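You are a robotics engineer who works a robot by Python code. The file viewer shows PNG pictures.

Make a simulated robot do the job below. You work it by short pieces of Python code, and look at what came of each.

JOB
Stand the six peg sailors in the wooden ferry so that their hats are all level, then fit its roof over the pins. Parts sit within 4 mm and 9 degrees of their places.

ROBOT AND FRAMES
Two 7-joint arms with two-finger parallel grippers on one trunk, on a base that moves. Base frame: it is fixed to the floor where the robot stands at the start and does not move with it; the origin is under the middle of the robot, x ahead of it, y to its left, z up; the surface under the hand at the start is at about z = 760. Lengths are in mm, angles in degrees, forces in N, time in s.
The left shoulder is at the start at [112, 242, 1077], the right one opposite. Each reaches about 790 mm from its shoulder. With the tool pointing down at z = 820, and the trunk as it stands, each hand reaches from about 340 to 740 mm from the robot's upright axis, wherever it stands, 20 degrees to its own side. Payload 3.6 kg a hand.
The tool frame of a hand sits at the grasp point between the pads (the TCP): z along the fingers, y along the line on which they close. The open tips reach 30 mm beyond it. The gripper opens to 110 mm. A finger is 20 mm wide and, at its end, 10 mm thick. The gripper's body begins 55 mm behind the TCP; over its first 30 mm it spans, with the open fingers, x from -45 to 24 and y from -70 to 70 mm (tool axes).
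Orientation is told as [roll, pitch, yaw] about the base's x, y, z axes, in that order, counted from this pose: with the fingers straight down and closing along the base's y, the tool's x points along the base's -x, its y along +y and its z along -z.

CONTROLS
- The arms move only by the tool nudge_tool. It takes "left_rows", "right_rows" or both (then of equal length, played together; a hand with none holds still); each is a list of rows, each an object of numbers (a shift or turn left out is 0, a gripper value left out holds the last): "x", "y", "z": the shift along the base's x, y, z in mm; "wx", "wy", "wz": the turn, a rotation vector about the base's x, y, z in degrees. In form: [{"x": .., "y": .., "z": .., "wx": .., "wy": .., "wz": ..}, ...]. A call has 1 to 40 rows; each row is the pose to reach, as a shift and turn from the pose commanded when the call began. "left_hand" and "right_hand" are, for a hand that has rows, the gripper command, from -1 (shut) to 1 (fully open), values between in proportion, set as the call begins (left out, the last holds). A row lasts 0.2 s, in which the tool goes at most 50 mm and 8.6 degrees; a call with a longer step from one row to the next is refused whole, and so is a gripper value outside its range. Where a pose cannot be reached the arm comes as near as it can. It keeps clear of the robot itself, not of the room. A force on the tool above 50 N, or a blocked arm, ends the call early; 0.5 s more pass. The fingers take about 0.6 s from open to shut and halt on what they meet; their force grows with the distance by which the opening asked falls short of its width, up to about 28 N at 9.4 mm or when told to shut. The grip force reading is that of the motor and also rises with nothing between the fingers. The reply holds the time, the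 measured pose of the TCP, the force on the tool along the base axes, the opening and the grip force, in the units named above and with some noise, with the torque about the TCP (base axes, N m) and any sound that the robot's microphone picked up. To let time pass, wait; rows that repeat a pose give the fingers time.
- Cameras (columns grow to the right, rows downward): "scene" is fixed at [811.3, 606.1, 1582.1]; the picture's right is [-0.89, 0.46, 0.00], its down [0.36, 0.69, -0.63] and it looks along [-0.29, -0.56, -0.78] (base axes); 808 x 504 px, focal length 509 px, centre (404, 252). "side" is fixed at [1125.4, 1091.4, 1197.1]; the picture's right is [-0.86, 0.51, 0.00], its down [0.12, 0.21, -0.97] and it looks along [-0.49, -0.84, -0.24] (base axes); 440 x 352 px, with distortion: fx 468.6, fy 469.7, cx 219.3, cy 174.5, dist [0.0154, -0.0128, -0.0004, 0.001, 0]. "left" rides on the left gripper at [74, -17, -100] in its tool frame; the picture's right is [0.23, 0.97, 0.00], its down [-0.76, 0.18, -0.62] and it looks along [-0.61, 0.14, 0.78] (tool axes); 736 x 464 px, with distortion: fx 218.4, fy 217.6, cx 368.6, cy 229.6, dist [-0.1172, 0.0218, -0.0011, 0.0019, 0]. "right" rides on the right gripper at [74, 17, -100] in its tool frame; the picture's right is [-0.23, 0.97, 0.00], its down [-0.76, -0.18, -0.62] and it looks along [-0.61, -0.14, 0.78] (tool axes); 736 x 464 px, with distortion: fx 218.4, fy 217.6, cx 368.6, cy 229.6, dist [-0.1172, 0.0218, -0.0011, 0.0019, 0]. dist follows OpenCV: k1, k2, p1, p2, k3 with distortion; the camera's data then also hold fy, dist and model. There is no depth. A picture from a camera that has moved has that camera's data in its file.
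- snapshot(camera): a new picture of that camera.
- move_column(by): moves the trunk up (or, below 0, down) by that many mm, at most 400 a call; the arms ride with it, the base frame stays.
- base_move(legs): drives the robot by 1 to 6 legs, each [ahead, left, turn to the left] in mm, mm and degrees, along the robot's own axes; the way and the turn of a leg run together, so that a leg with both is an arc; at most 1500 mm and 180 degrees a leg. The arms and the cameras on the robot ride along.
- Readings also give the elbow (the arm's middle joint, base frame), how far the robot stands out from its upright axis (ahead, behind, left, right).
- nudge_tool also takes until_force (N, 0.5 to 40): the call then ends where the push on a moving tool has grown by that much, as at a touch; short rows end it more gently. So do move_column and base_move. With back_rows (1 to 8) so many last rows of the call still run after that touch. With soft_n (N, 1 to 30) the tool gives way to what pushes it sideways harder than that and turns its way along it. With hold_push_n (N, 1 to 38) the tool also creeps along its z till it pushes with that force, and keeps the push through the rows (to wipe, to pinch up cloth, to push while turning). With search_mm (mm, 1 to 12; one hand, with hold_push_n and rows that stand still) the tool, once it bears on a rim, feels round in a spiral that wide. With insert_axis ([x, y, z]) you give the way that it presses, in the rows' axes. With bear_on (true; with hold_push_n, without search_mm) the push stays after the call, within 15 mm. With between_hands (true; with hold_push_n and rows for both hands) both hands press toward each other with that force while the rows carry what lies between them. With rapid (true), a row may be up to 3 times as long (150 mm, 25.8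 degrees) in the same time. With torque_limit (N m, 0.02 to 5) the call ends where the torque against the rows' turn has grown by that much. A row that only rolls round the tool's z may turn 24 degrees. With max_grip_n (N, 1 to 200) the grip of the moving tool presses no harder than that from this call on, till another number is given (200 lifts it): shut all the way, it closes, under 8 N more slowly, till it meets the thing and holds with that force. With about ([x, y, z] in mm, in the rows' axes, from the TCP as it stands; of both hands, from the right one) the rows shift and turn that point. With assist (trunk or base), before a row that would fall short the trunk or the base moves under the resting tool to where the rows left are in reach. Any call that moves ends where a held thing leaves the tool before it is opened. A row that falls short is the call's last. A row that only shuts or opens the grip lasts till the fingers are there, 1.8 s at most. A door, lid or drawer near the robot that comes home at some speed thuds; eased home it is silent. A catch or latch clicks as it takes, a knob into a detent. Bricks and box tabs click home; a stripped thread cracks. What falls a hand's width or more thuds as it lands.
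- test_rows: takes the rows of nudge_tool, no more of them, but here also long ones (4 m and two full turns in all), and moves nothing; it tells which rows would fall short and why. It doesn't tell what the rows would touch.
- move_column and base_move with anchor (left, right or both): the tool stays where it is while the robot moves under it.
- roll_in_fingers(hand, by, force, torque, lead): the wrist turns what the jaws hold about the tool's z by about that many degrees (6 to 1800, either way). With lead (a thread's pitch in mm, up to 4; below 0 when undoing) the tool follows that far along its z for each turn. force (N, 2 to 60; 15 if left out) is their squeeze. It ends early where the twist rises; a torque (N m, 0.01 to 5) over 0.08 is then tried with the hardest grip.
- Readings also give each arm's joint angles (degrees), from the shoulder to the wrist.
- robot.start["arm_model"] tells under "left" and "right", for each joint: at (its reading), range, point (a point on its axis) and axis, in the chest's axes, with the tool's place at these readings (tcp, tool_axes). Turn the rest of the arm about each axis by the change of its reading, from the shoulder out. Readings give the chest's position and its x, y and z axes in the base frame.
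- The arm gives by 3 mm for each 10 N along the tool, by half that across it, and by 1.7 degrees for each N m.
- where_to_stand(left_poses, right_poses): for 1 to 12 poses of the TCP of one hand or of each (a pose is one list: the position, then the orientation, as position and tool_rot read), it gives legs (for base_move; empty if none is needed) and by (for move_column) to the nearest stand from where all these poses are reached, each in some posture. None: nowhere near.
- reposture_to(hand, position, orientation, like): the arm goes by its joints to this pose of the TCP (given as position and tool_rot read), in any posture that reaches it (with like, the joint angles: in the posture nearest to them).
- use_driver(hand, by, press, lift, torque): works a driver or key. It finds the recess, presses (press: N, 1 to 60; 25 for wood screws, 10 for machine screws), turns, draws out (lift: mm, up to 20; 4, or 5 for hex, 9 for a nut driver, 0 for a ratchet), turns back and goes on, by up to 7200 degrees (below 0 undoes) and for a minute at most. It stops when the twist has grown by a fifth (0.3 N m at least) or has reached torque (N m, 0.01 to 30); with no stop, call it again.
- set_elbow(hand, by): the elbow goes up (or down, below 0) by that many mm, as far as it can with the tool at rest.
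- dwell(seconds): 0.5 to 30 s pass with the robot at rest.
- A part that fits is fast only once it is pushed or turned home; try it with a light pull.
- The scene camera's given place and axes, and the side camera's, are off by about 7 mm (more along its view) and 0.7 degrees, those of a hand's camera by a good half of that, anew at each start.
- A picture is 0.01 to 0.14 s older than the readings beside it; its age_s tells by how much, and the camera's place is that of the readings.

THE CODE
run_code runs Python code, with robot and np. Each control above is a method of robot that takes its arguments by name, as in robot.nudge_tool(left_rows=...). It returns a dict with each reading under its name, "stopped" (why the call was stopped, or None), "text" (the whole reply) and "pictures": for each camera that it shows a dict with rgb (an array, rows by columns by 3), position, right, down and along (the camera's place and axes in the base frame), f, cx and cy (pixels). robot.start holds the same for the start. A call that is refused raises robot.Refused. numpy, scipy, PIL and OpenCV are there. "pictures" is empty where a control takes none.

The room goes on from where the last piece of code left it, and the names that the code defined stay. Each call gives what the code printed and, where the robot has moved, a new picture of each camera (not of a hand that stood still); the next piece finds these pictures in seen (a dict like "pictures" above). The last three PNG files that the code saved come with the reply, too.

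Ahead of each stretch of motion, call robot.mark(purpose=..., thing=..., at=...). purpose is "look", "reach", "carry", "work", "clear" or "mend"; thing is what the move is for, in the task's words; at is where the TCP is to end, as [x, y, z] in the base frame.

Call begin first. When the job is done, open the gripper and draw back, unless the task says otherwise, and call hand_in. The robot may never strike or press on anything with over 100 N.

Request:
begin()

```text
The code runs in /workdir/runs/start0.
time_s: 0.0
left_position: [495.0, 303.7, 1094.4]
left_tool_rot: [0.0, 0.0, 0.1]
left_ft_force: [-0.3, 0.3, 0.3]
left_moment: [0.02, 0.01, 0.02]
left_finger_gap: 110.0
left_grip_force: 0.0
left_joint angles: [140.0, 54.1, -99.2, 97.5, 163.7, -135.2, 95.8]
left_elbow: [283.2, 476.9, 1191.4]
right_position: [378.6, -164.7, 1028.9]
right_tool_rot: [0.0, -0.1, 0.0]
right_ft_force: [0.5, 0.5, -0.3]
right_moment: [0.01, 0.04, 0.01]
right_finger_gap: 110.1
right_grip_force: 0.0
right_joint angles: [122.8, 45.5, -78.6, 129.3, -108.2, 124.6, -136.3]
right_elbow: [336.2, -443.7, 1156.1]
trunk travel left (down, up): [-195.0, 568.0]
robot x, y, heading: [3.7, -1.2, -0.3]
stands out: [548.0, 270.0, 547.0, 511.0]
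chest position: [93.4, -0.6, 1082.5]
chest axes: [[0.9662, 0.0, -0.2578], [0.0, 1.0, 0.0], [0.2578, 0.0, 0.9662]]
at 0 s; pictures: scene, right, left, side
```

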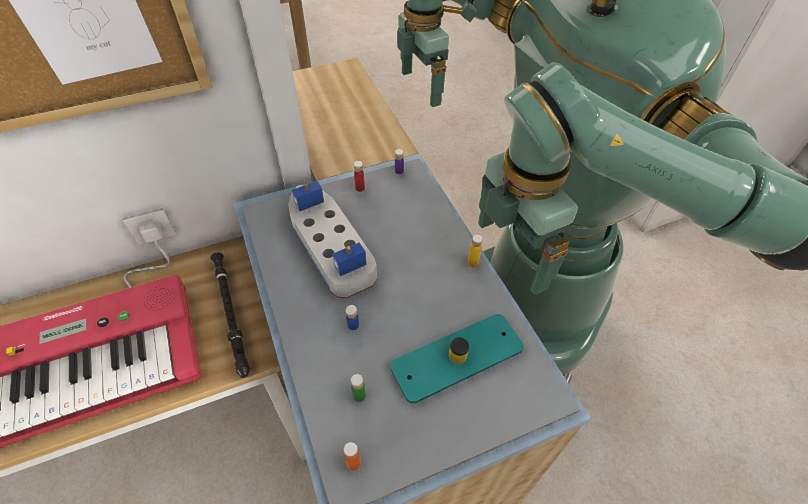

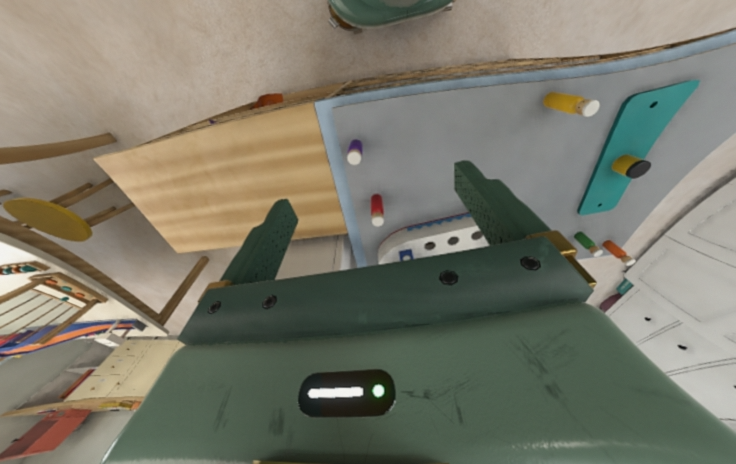

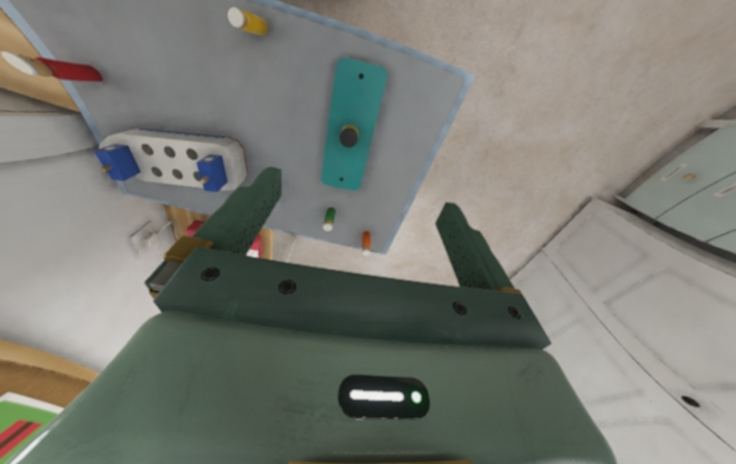

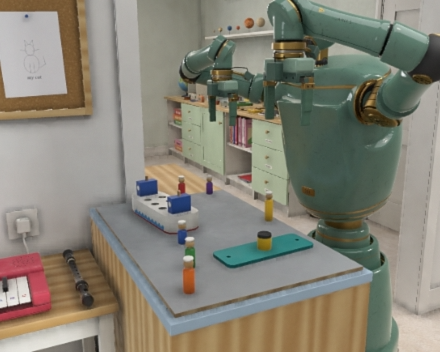

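```python
from PIL import Image
import cv2
S=robot.start
print(S.keys())
for k,p in S['pictures'].items():
    print(k,{a:(b if a!='rgb' else b.shape) for a,b in p.items()})
def crop(p,box,s,name):
    im=Image.fromarray(p['rgb'] if isinstance(p,dict) else p).crop(box)
    im=im.resize((im.width*s,im.height*s),Image.BICUBIC); im.save(name)
P0=S['pictures']
crop(P0['scene'],(270,140,430,340),6,'a.png')
crop(P0['side'],(110,160,330,310),6,'b.png')
crop(P0['left'],(80,100,280,220),6,'c.png')
print(S['arm_model'])
```

```text
dict_keys(['stopped', 'text', 'time_s', 'left_position', 'left_tool_rot', 'left_ft_force', 'left_moment', 'left_finger_gap', 'left_grip_force', 'left_joint angles', 'left_elbow', 'right_position', 'right_tool_rot', 'right_ft_force', 'right_moment', 'right_finger_gap', 'right_grip_force', 'right_joint angles', 'right_elbow', 'trunk travel left (down, up)', 'robot x, y, heading', 'stands out', 'chest position', 'chest axes', 'pictures', 'arm_model'])
scene {'position': array([ 811.3,  606.1, 1582.1]), 'right': array([-0.8876,  0.4607,  0.    ]), 'down': array([ 0.3585,  0.6907, -0.628 ]), 'along': array([-0.2893, -0.5574, -0.7782]), 'f': 508.6, 'cx': 404.0, 'cy': 252.0, 'age_s': 0.113, 'rgb': (504, 808, 3)}
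right {'position': array([ 303.6, -147. , 1127.8]), 'right': array([ 0.2257,  0.9741, -0.    ]), 'down': array([ 0.7622, -0.1767,  0.6227]), 'along': array([ 0.6067, -0.1406, -0.7825]), 'f': 218.4, 'cx': 368.6, 'cy': 229.6, 'fy': 217.6, 'dist': array([-0.1172,  0.0218, -0.0011,  0.0019,  0.    ]), 'model': 'radial', 'age_s': 0.038, 'rgb': (464, 736, 3)}
left {'position': array([ 420.7,  285.1, 1193.6]), 'right': array([-0.2295,  0.9733,  0.0011]), 'down': array([0.762 , 0.179 , 0.6223]), 'along': array([ 0.6055,  0.1437, -0.7828]), 'f': 218.4, 'cx': 368.6, 'cy': 229.6, 'fy': 217.6, 'dist': array([-0.1172,  0.0218, -0.0011,  0.0019,  0.    ]), 'model': 'radial', 'age_s': 0.036, 'rgb': (464, 736, 3)}
side {'position': array([1125.4, 1091.4, 1197.1]), 'right': array([-0.8612,  0.5083,  0.    ]), 'down': array([ 0.1224,  0.2073, -0.9706]), 'along': array([-0.4933, -0.8359, -0.2407]), 'f': 468.6, 'cx': 219.3, 'cy': 174.5, 'fy': 469.7, 'dist': array([ 0.0154, -0.0128, -0.0004,  0.001 ,  0.    ]), 'model': 'radial', 'age_s': 0.079, 'rgb': (352, 440, 3)}
{'left': {'at': [140.03, 54.07, -99.17, 97.55, 163.75, -135.24, 95.78], 'range': [[-66.0, 170.0], [-23.0, 147.0], [-147.0, 147.0], [2.0, 144.0], [-164.0, 164.0], [-164.0, 164.0], [-172.0, 172.0]], 'point': [[19.3, 173.6, 0.1], [19.3, 241.7, 0.1], [54.5, 317.5, 42.3], [155.3, 477.4, 155.4], [222.1, 435.9, 211.6], [335.8, 302.6, 299.2], [349.9, 302.6, 246.0]], 'axis': [[0.0, -1.0, 0.0], [-0.7668, 0.0, 0.6418], [-0.3766, -0.8098, -0.45], [0.6742, 0.0936, -0.7326], [-0.5804, 0.6806, -0.4472], [-0.9615, 0.0865, 0.261], [-0.2579, 0.0001, 0.9662]], 'slides': [False, False, False, False, False, False, False], 'tcp': [384.8, 302.6, 115.6], 'tool_axes': [[-0.9662, -0.0009, -0.2579], [-0.0009, 1.0, -0.0003], [0.2579, -0.0001, -0.9662]]}, 'right':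 {'at': [122.84, 45.49, -78.58, 129.25, -108.21, 124.63, -136.29], 'range': [[-66.0, 170.0], [-23.0, 147.0], [-147.0, 147.0], [2.0, 144.0], [-164.0, 164.0], [-164.0, 164.0], [-172.0, 172.0]], 'point': [[19.3, -173.7, 0.1], [19.3, -241.8, 0.1], [74.4, -308.5, 35.7], [217.0, -444.2, 134.7], [239.0, -357.0, 170.2], [238.8, -164.4, 205.8], [253.0, -164.4, 152.6]], 'axis': [[0.0, -1.0, 0.0], [0.5428, 0.0, -0.8399], [0.5888, -0.7131, 0.3805], [-0.6506, -0.1389, 0.7466], [-0.0012, 0.9833, 0.1819], [-0.4492, 0.626, -0.6375], [0.2578, 0.0001, -0.9662]], 'slides': [False, False, False, False, False, False, False], 'tcp': [287.8, -164.4, 22.2], 'tool_axes': [[-0.9662, 0.0, -0.2578], [0.0, 1.0, 0.0001], [0.2578, 0.0001, -0.9662]]}}
at 0 s; pictures: a.png, b.png, c.png
```

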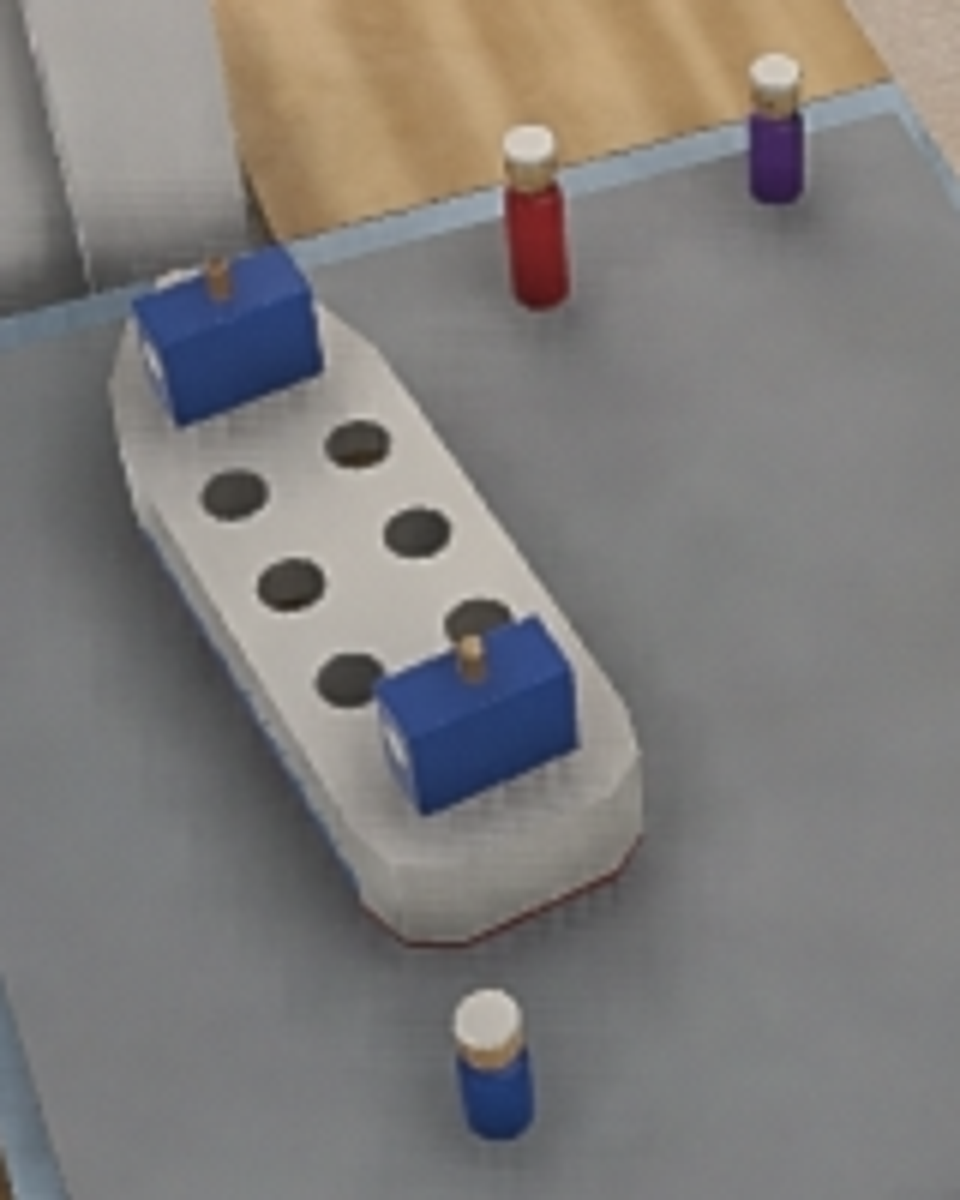

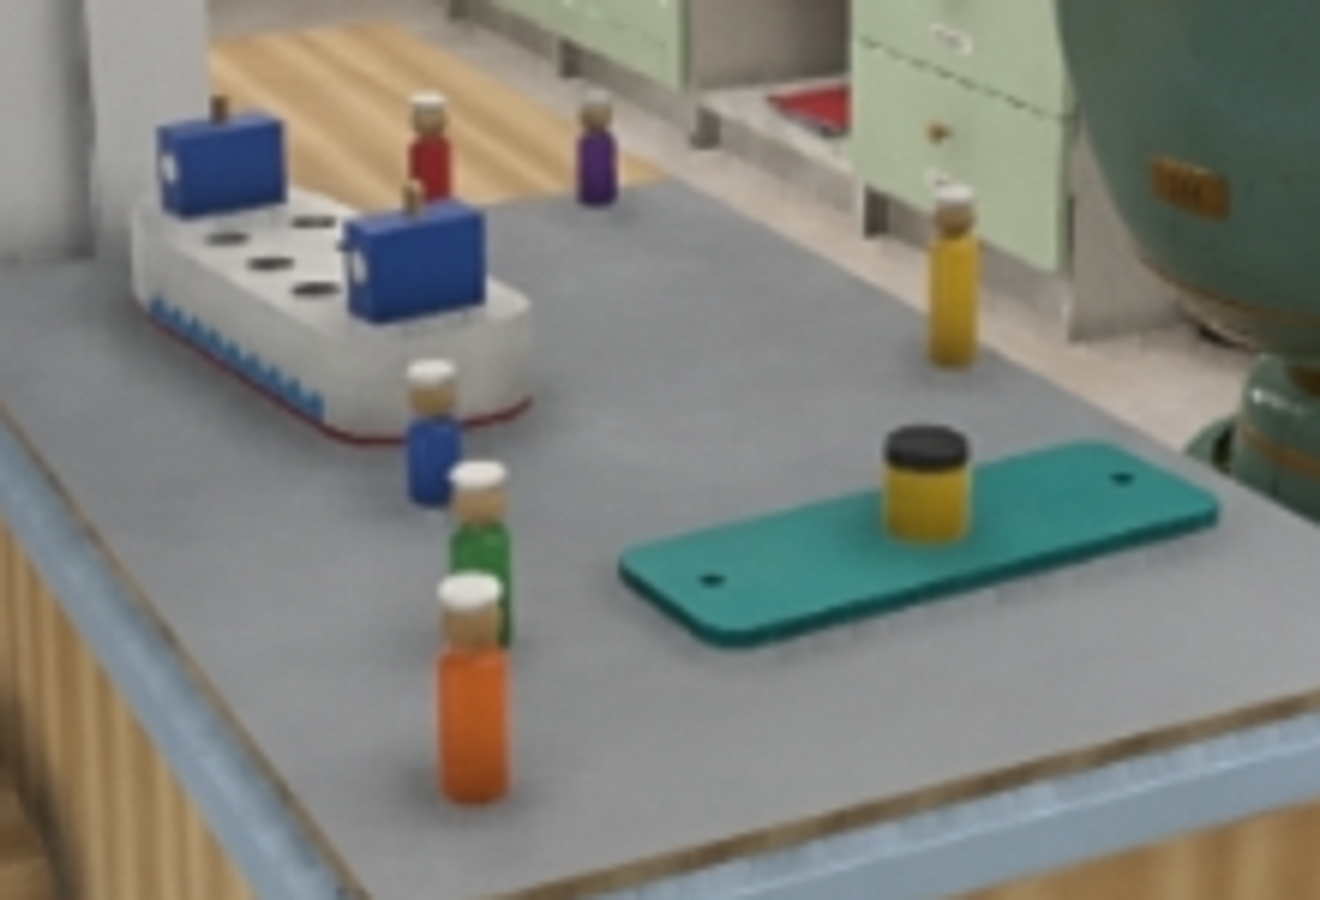

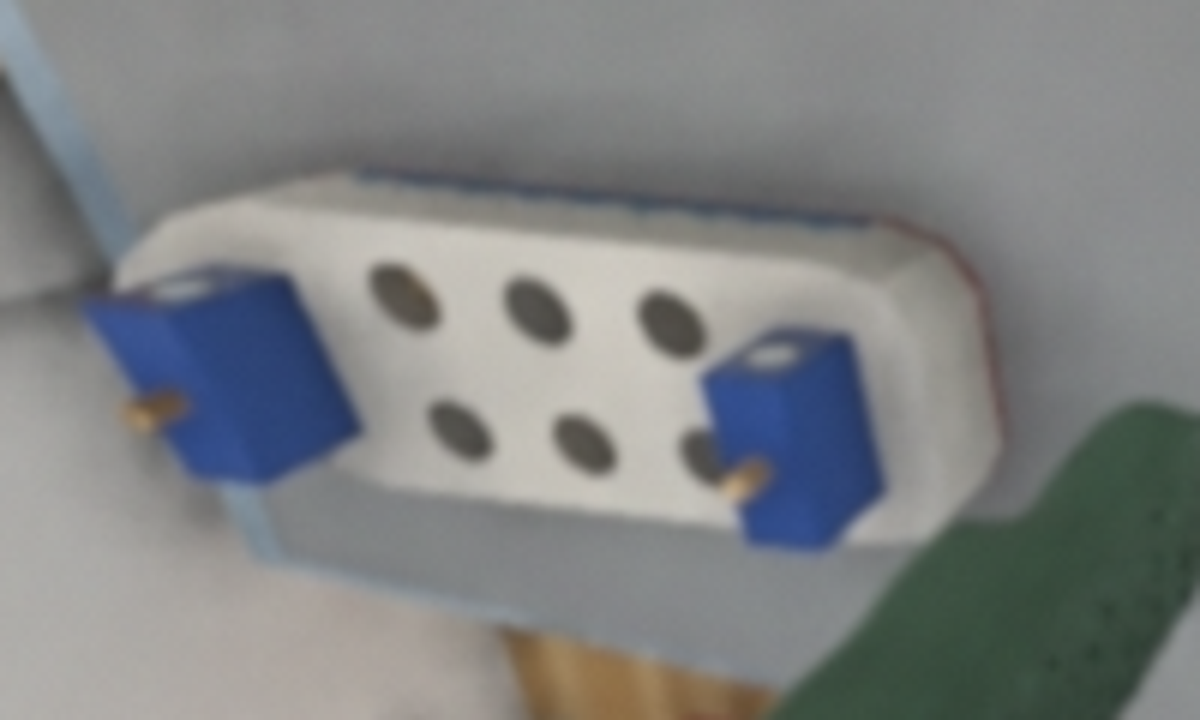

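```python
def avg(cam,n=8):
    ps=[robot.snapshot(camera=cam)['pictures'][cam] for _ in range(n)]
    p=dict(ps[-1]); a=np.mean([q['rgb'].astype(float) for q in ps],0)
    p['rgbf']=a; p['rgb']=np.clip(a+.5,0,255).astype(np.uint8)
    for k in('position','right','down','along'): p[k]=np.mean([q[k] for q in ps],0)
    return p
def KD(p):
    K=np.array([[p['f'],0,p['cx']],[0,p.get('fy',p['f']),p['cy']],[0,0,1.]])
    return K,np.array(p.get('dist',np.zeros(5)),float)
def Rm(p): return np.array([p['right'],p['down'],p['along']])
def ray(p,uv):
    K,D=KD(p)
    n=cv2.undistortPointsIter(np.array([[uv]],float),K,D,None,None,(3,100,1e-9))[0,0]
    d=Rm(p).T@np.array([n[0],n[1],1]); return np.array(p['position'],float),d/np.linalg.norm(d)
def onz(p,uv,z):
    o,d=ray(p,uv); return o+d*(z-o[2])/d[2]
def proj(p,X):
    K,D=KD(p); X=np.atleast_2d(np.array(X,float))
    c=(X-p['position'])@Rm(p).T
    return cv2.projectPoints(c,np.zeros(3),np.zeros(3),K,D)[0][:,0]
def tri(obs):
    A=np.zeros((3,3));b=np.zeros(3)
    for p,uv in obs:
        o,d=ray(p,uv);M=np.eye(3)-np.outer(d,d);A+=M;b+=M@o
    X=np.linalg.solve(A,b)
    return X,[np.round(proj(p,X)[0]-uv,1) for p,uv in obs]
np.set_printoptions(precision=2,suppress=True,linewidth=150)
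A0={c:avg(c,12) for c in('scene','side','left','right')}
crop(A0['scene'],(285,170,385,300),10,'a.png')
crop(A0['right'],(330,120,510,280),7,'b.png')
crop(A0['scene'],(330,225,540,480),5,'c.png')
```

```text
at 0 s; pictures: a.png, b.png, c.png
```

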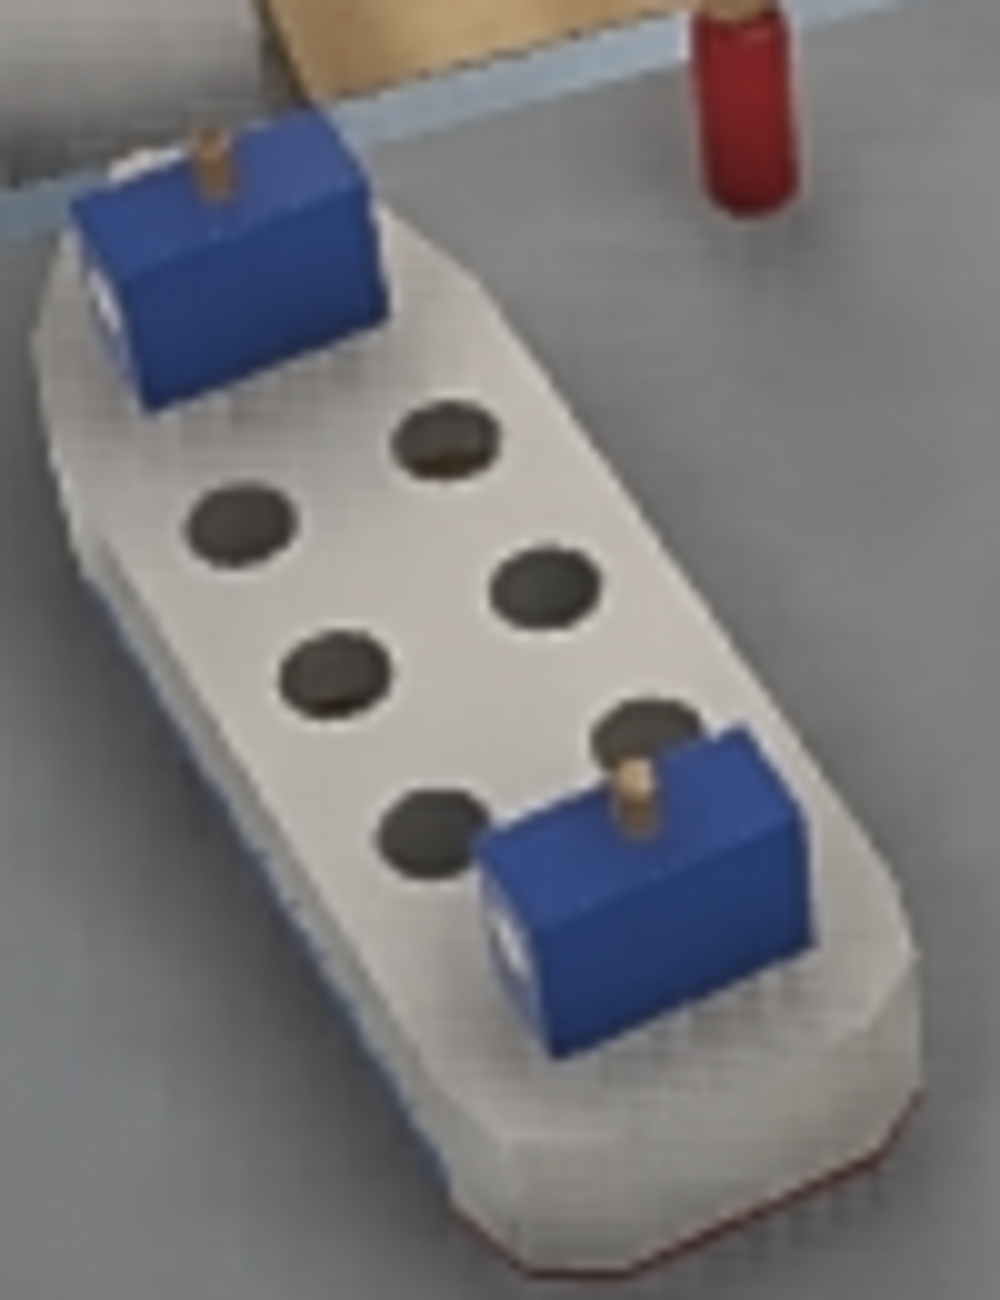

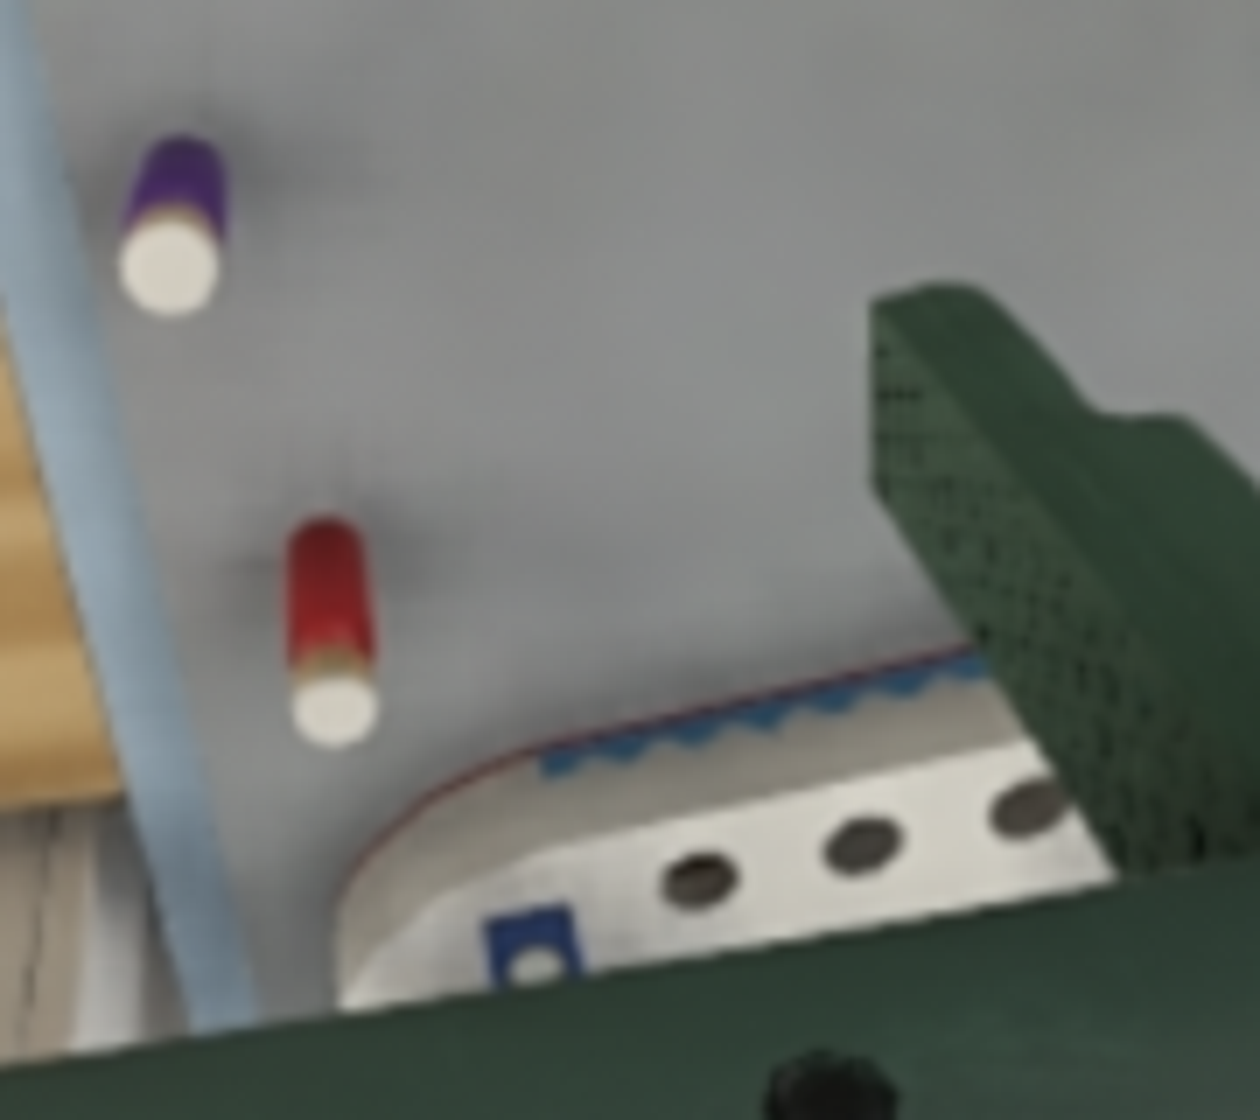

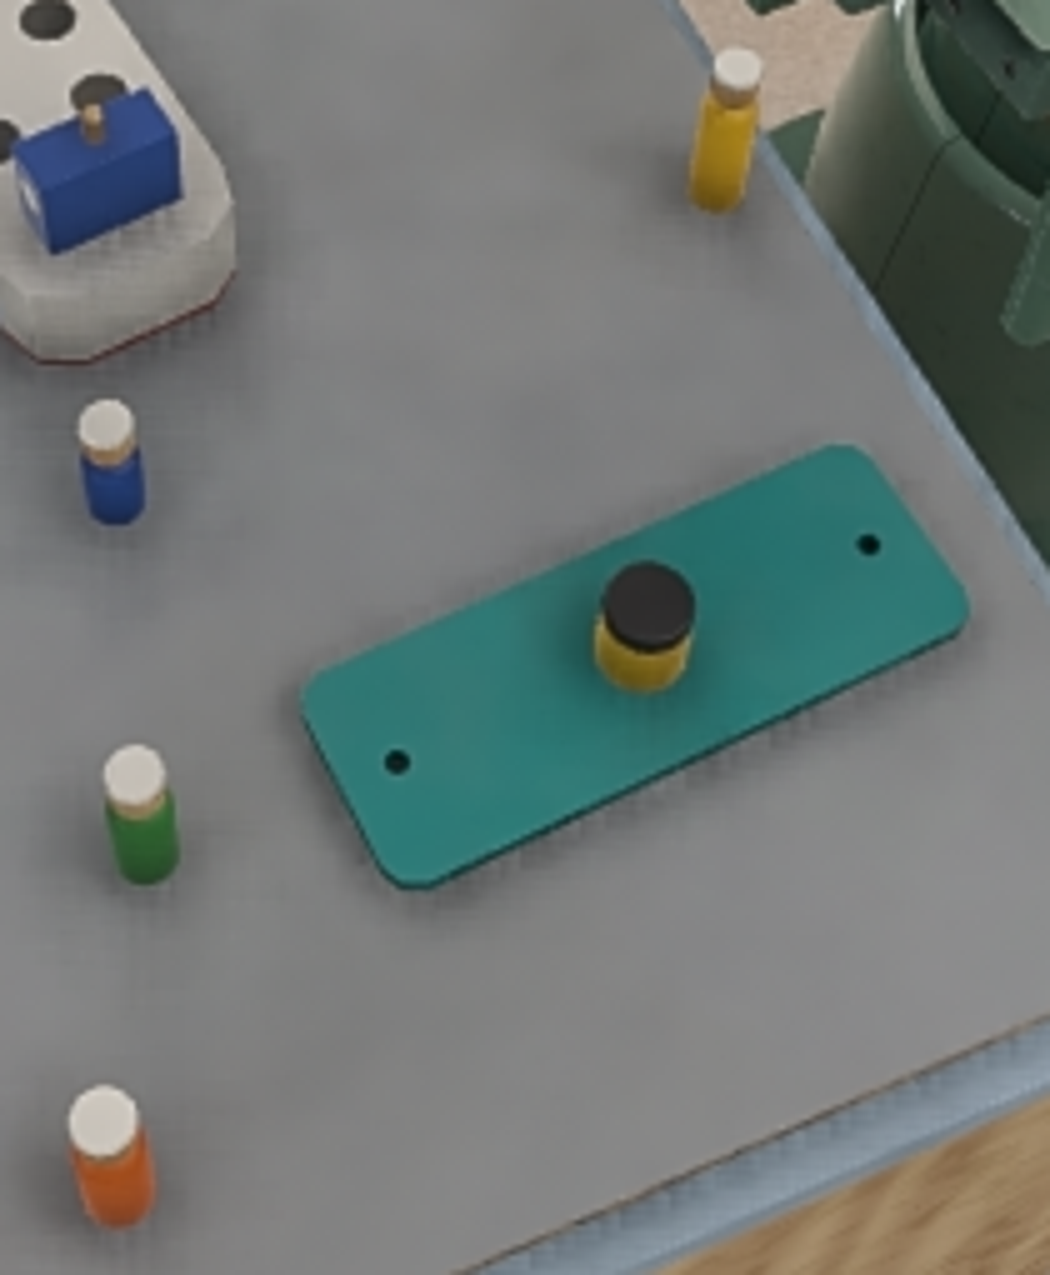

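```python
crop(A0['left'],(210,0,410,270),5,'a.png')
crop(A0['right'],(530,70,710,280),6,'b.png')
crop(A0['side'],(120,165,240,305),9,'c.png')
```

```text
at 0 s; pictures: a.png, b.png, c.png
```

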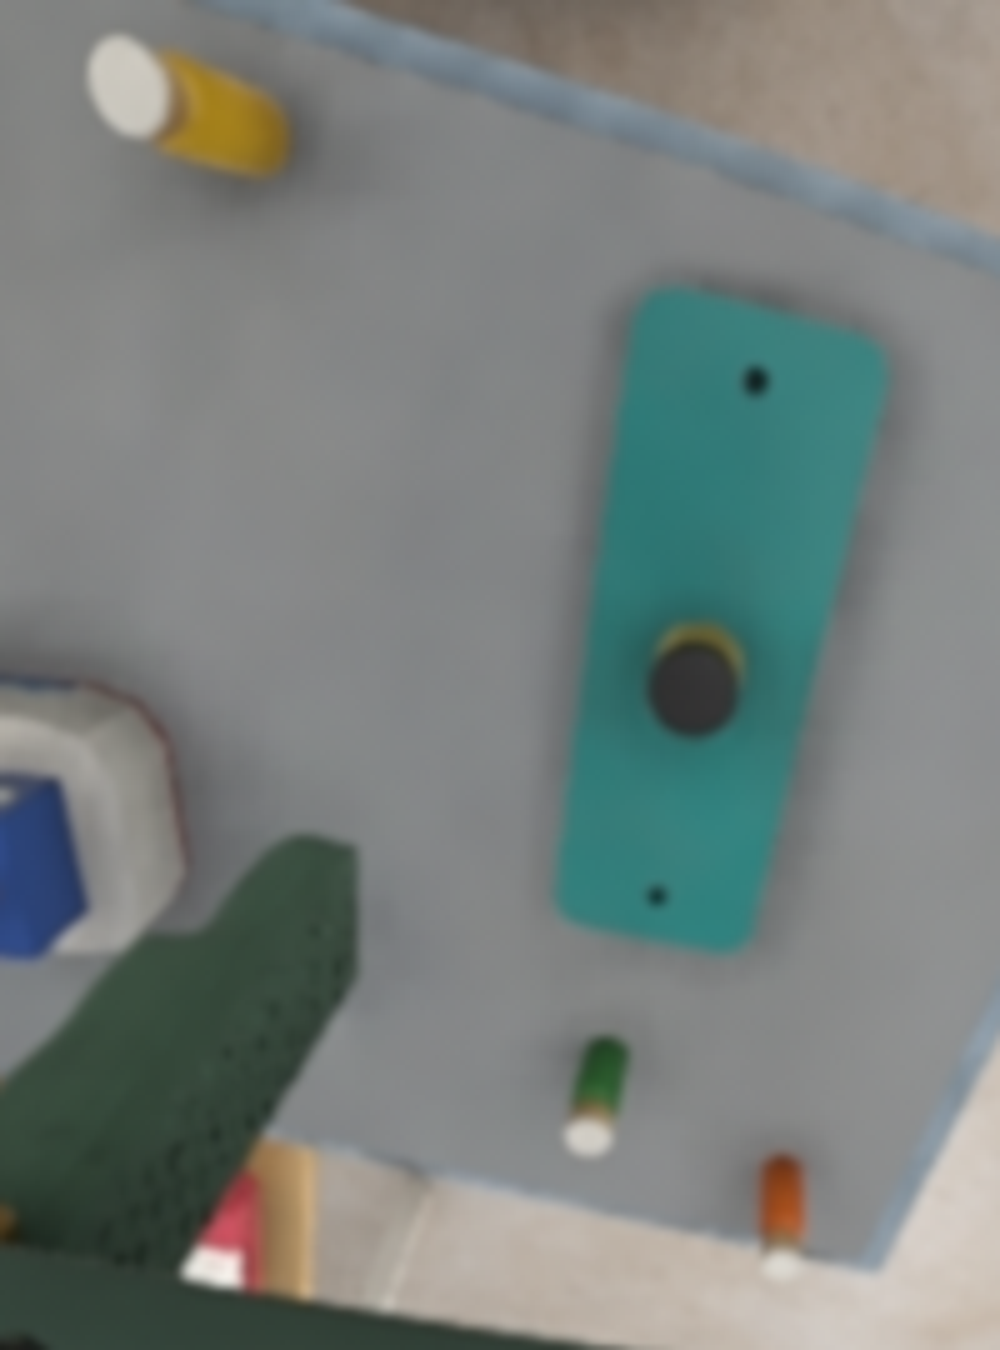

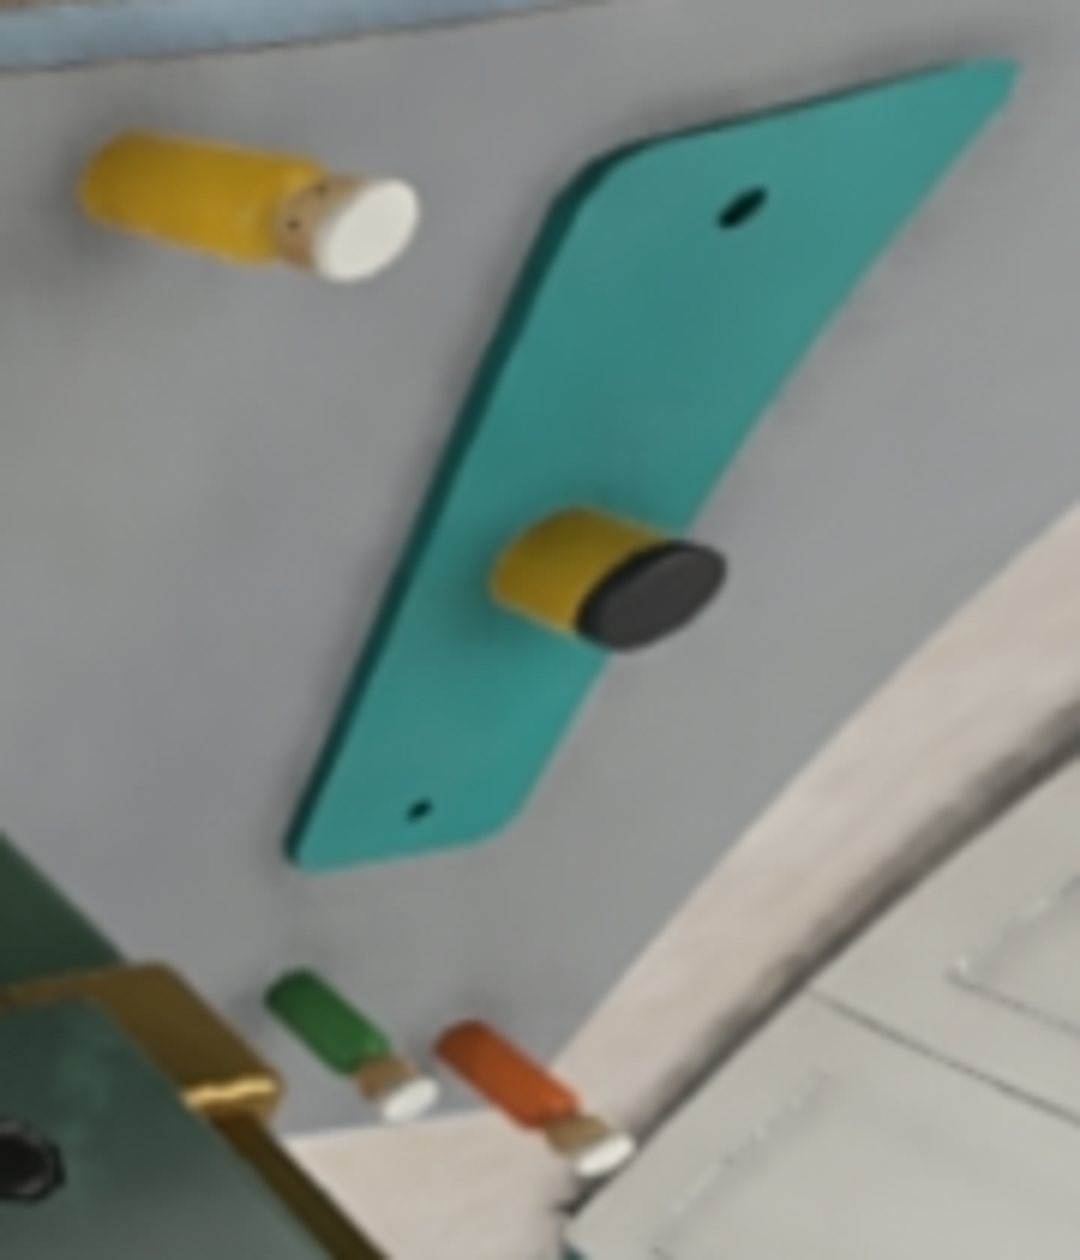

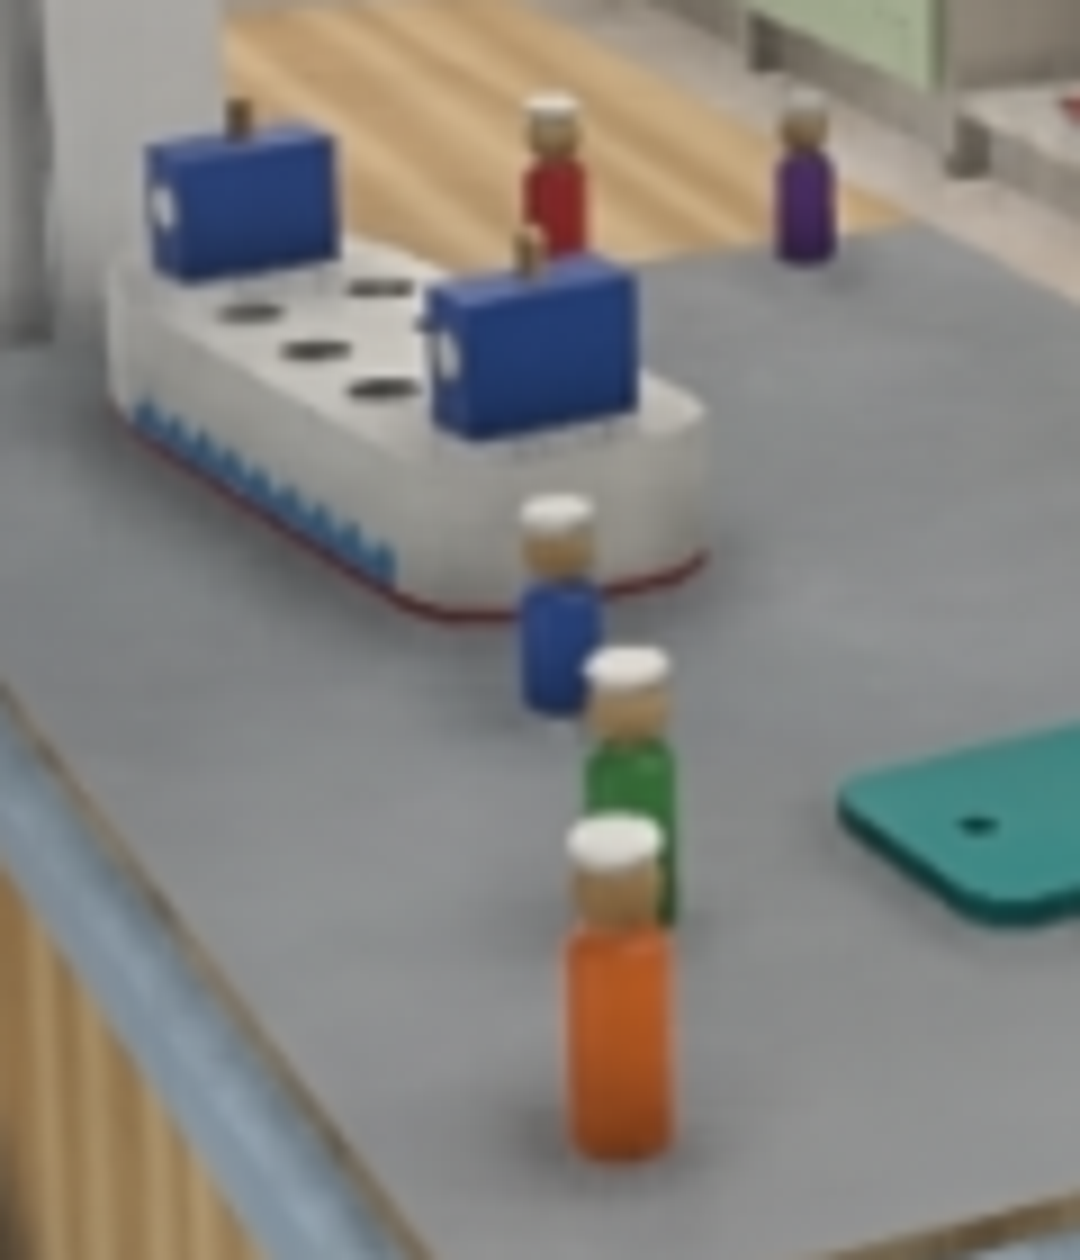

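```python
from scipy.optimize import least_squares
from scipy.spatial.transform import Rotation as Rot
OBS=[]  # (view, name, uv)
V={'scene':A0['scene'],'side':A0['side'],'left0':A0['left'],'right0':A0['right']}
def add(view,o,s,d):
    for n,(u,v) in d.items(): OBS.append((view,n,np.array([o[0]+u/s-.5,o[1]+v/s-.5])))
add('scene',(285,170),10,dict(N0=(446,440),F0=(241,524),N1=(545,587),F1=(336,674),N2=(648,741),F2=(435,833),pin0=(210,138),pin1=(633,775)))
add('scene',(270,140),6,dict(red=(530,143),purple=(775,70),blue=(488,1016)))
add('scene',(330,225),5,dict(yellow=(737,66),green=(134,772),orange=(103,1119),rn=(868,544),rf=(397,762),fun=(649,601)))
add('left0',(80,100),6,dict(N0=(405,296),N1=(538,311),N2=(672,324),F0=(461,431),F1=(585,444),pin0=(137,415),pin1=(738,487)))
add('left0',(210,0),5,dict(yellow=(127,86),rn=(756,380),rf=(657,895),fun=(693,691),green=(589,1138),orange=(781,1266)))
add('right0',(330,120),7,dict(purple=(169,270),red=(334,712),N0=(699,881),N1=(863,845)))
add('right0',(530,70),6,dict(yellow=(371,231),rn=(743,207),rf=(419,810),fun=(659,600),green=(411,1100),orange=(605,1156)))
add('side',(120,165),9,dict(red=(551,100),purple=(804,98),blue=(557,507),green=(627,661),orange=(615,833),N0=(381,288),F0=(251,312),F1=(315,350),F2=(383,388),pin0=(238,102),pin1=(528,233),rf=(977,825)))
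add('side',(110,160),6,dict(yellow=(953,192),rn=(1122,479),fun=(926,440)))
CAMS=['scene','side','left','right']
def camof(v): return [c for c in CAMS if v.startswith(c)][0]
def corr(p,d):
    q=dict(p);R=Rm(p);U,_,Vt=np.linalg.svd(R);R=U@Vt
    q['position']=np.array(p['position'])+R.T@d[:3]
    R2=Rot.from_rotvec(np.radians(d[3:6])).as_matrix()@R
    q['right'],q['down'],q['along']=R2; return q
def BA():
    names=sorted({n for _,n,_ in OBS})
    X0=[tri([(V[v],uv) for v,m,uv in OBS if m==n])[0] for n in names]
    def f(x):
        D=x[:24].reshape(4,6);X=dict(zip(names,x[24:].reshape(-1,3)))
        W={v:corr(V[v],D[CAMS.index(camof(v))]) for v in V}
        r=[(proj(W[v],X[n])[0]-uv)/.35 for v,n,uv in OBS]
        for i in range(4):
            s=1 if i<2 else .55
            r.append(D[i]/(np.array([4,4,6,.4,.4,.4])*s))
        hz=np.array([X[n][2] for n in('N0','N1','N2','F0','F1','F2')]); r.append((hz-hz.mean())/.2)
        r.append([(X['rn'][2]-X['rf'][2])/.2,(X['pin0'][2]-X['pin1'][2])/.2])
        return np.concatenate(r)
    s=least_squares(f,np.r_[np.zeros(24),np.ravel(X0)],loss='soft_l1')
    return dict(zip(CAMS,s.x[:24].reshape(4,6))),dict(zip(names,s.x[24:].reshape(-1,3))),s
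DC,X,s=BA()
print(DC,np.sqrt(np.mean(s.fun**2)))
for n in X: print(n,X[n])
print(np.linalg.norm(X['rn']-X['rf']),np.linalg.norm(X['pin0']-X['pin1']))
```

```text
{'scene': array([ 0.52, -0.36,  3.04,  0.11, -0.2 ,  0.78]), 'side': array([ 1.76,  1.4 ,  1.69, -0.04,  0.1 , -0.34]), 'left': array([ 2.14,  0.2 , -0.48,  0.06, -0.  , -0.53]), 'right': array([-1.36,  1.64,  1.42,  0.1 ,  0.08, -0.07])} 0.4095209255628581
F0 [660.67 -95.45 814.6 ]
F1 [657.83 -49.67 814.56]
F2 [655.37  -3.49 814.57]
N0 [614.91 -98.64 814.57]
N1 [612.18 -52.67 814.56]
N2 [609.24  -6.77 814.56]
blue [667.7  137.99 822.73]
fun [529.11 278.55 810.65]
green [712.73 267.21 832.52]
orange [763.82 362.24 837.25]
pin0 [ 641.06 -145.83  869.02]
pin1 [629.48  43.61 869.03]
purple [ 407.52 -194.35  829.29]
red [ 512.36 -182.88  843.87]
rf [624.35 277.91 775.72]
rn [434.17 279.57 775.74]
yellow [396.49 114.38 848.44]
190.1859961676326 189.80028570692275
at 0 s; pictures: none, as the robot has not moved
```

```python
W={v:corr(V[v],DC[camof(v)]) for v in V}
sc=W['scene'];sd=W['side']
def circ(c,r,n=48):
    t=np.linspace(0,2*np.pi,n);return np.array(c)+np.c_[r*np.cos(t),r*np.sin(t),0*t]
# table height from sailors' feet
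for n,p,v in [('orange',sd,165+1163/9-.5),('blue',sd,165+717/9-.5),('purple',sd,165+265/9-.5),('yellow',sd,160+370/6-.5),('red',sc,170+21.7-.5),('blue',sc,225+525/5-.5),('green',sc,225+885/5-.5),('orange',sc,225+1227/5-.5),('yellow',sc,225+213/5-.5),('purple',sc,140+204/6-.5)]:
    zs=np.arange(755,785,.1);e=[abs(proj(p,circ([*X[n][:2],z],9.5))[:,1].max()-v) for z in zs];z=zs[np.argmin(e)];print(n,round(z,1),round(X[n][2]-z,1))
for uv in [(235,204),(420,154),(590,418),(285,189),(311,182),(318,503)]: print(uv,onz(sc,uv,762))
print('cabin',[onz(sc,(285+u/10-.5,170+v/10-.5),814.6) for u,v in[(152,411),(389,318),(556,1059),(815,942)]])
print(tri([(sc,(285+53.5-.5,170+93-.5)),(sd,(120+468/9-.5,165+308/9-.5))]))
for nm,ps in dict(orange=[[764,362,835,0,0,0]],green=[[713,267,835,0,0,0]],allL=[[764,362,835,0,0,0],[396,114,840,0,0,0],[660,-95,850,0,0,0],[660,-95,910,0,0,0]]).items():
    print(nm,robot.where_to_stand(left_poses=ps)['text'])
L=np.array(S['left_position'])
for t in [[668,138,820],[615,-98,850],[660,-95,850],[713,267,830],[764,362,835],[396,114,845]]:
    d=np.array(t)-L
    print(t,robot.test_rows(left_rows=[dict(x=d[0],y=d[1],z=d[2])])['text'])
crop(A0['side'],(170,0,340,140),7,'a.png')
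crop(A0['scene'],(380,0,600,300),4,'b.png')
```

```text
orange 767.6 69.6
blue 767.6 55.1
purple 769.4 59.9
yellow 767.8 80.6
red 769.1 74.8
blue 767.8 54.9
green 766.5 66.0
orange 765.2 72.0
yellow 768.5 79.9
purple 770.9 58.4
(235, 204) [ 777.87 -266.5   762.  ]
(420, 154) [ 329.47 -233.88  762.  ]
(590, 418) [388.64 470.06 762.  ]
(285, 189) [ 663.35 -262.89  762.  ]
(311, 182) [ 602.19 -258.42  762.  ]
(318, 503) [832.48 389.43 762.  ]
cabin [array([ 666.15, -133.17,  814.6 ]), array([ 612.77, -136.57,  814.6 ]), array([655.  ,  56.81, 814.6 ]), array([600.68,  53.25, 814.6 ])]
(array([655.37,  57.27, 854.61]), [array([0.1, 0. ]), array([-0.1, -0. ])])
orange legs: [[75.0, 75.0, 0.0], [0.0, 0.0, -15.0]]
by: -100.0
green legs: [[75.0, 0.0, 0.0]]
by: -100.0
allL legs: [[75.0, 75.0, 0.0], [0.0, 0.0, -60.0]]
by: 200.0
[668, 138, 820] every row is in reach
[615, -98, 850] left hand would fall short: row 1 (row 1: joint 2 at its end (1 is at the shoulder); short by 9.0 mm and 0.0 degrees; the last pose is in reach with the trunk moved by -50.0 mm; with assist the robot looks for a place from which the rows are in reach)
[660, -95, 850] left hand would fall short: row 1 (row 1: joint 2 at its end (1 is at the shoulder); short by 58.0 mm and 0.0 degrees; the last pose is in reach with the trunk moved by -150.0 mm; with assist the robot looks for a place from which the rows are in reach)
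[713, 267, 830] every row is in reach
[764, 362, 835] left hand would fall short: row 1 (row 1: the arm is stretched; short by 83.0 mm and 0.0 degrees; the last pose is in reach with the trunk moved by -150.0 mm; with assist the robot looks for a place from which the rows are in reach)
[396, 114, 845] every row is in reach
at 0 s; pictures: scene, side, a.png, b.png
```

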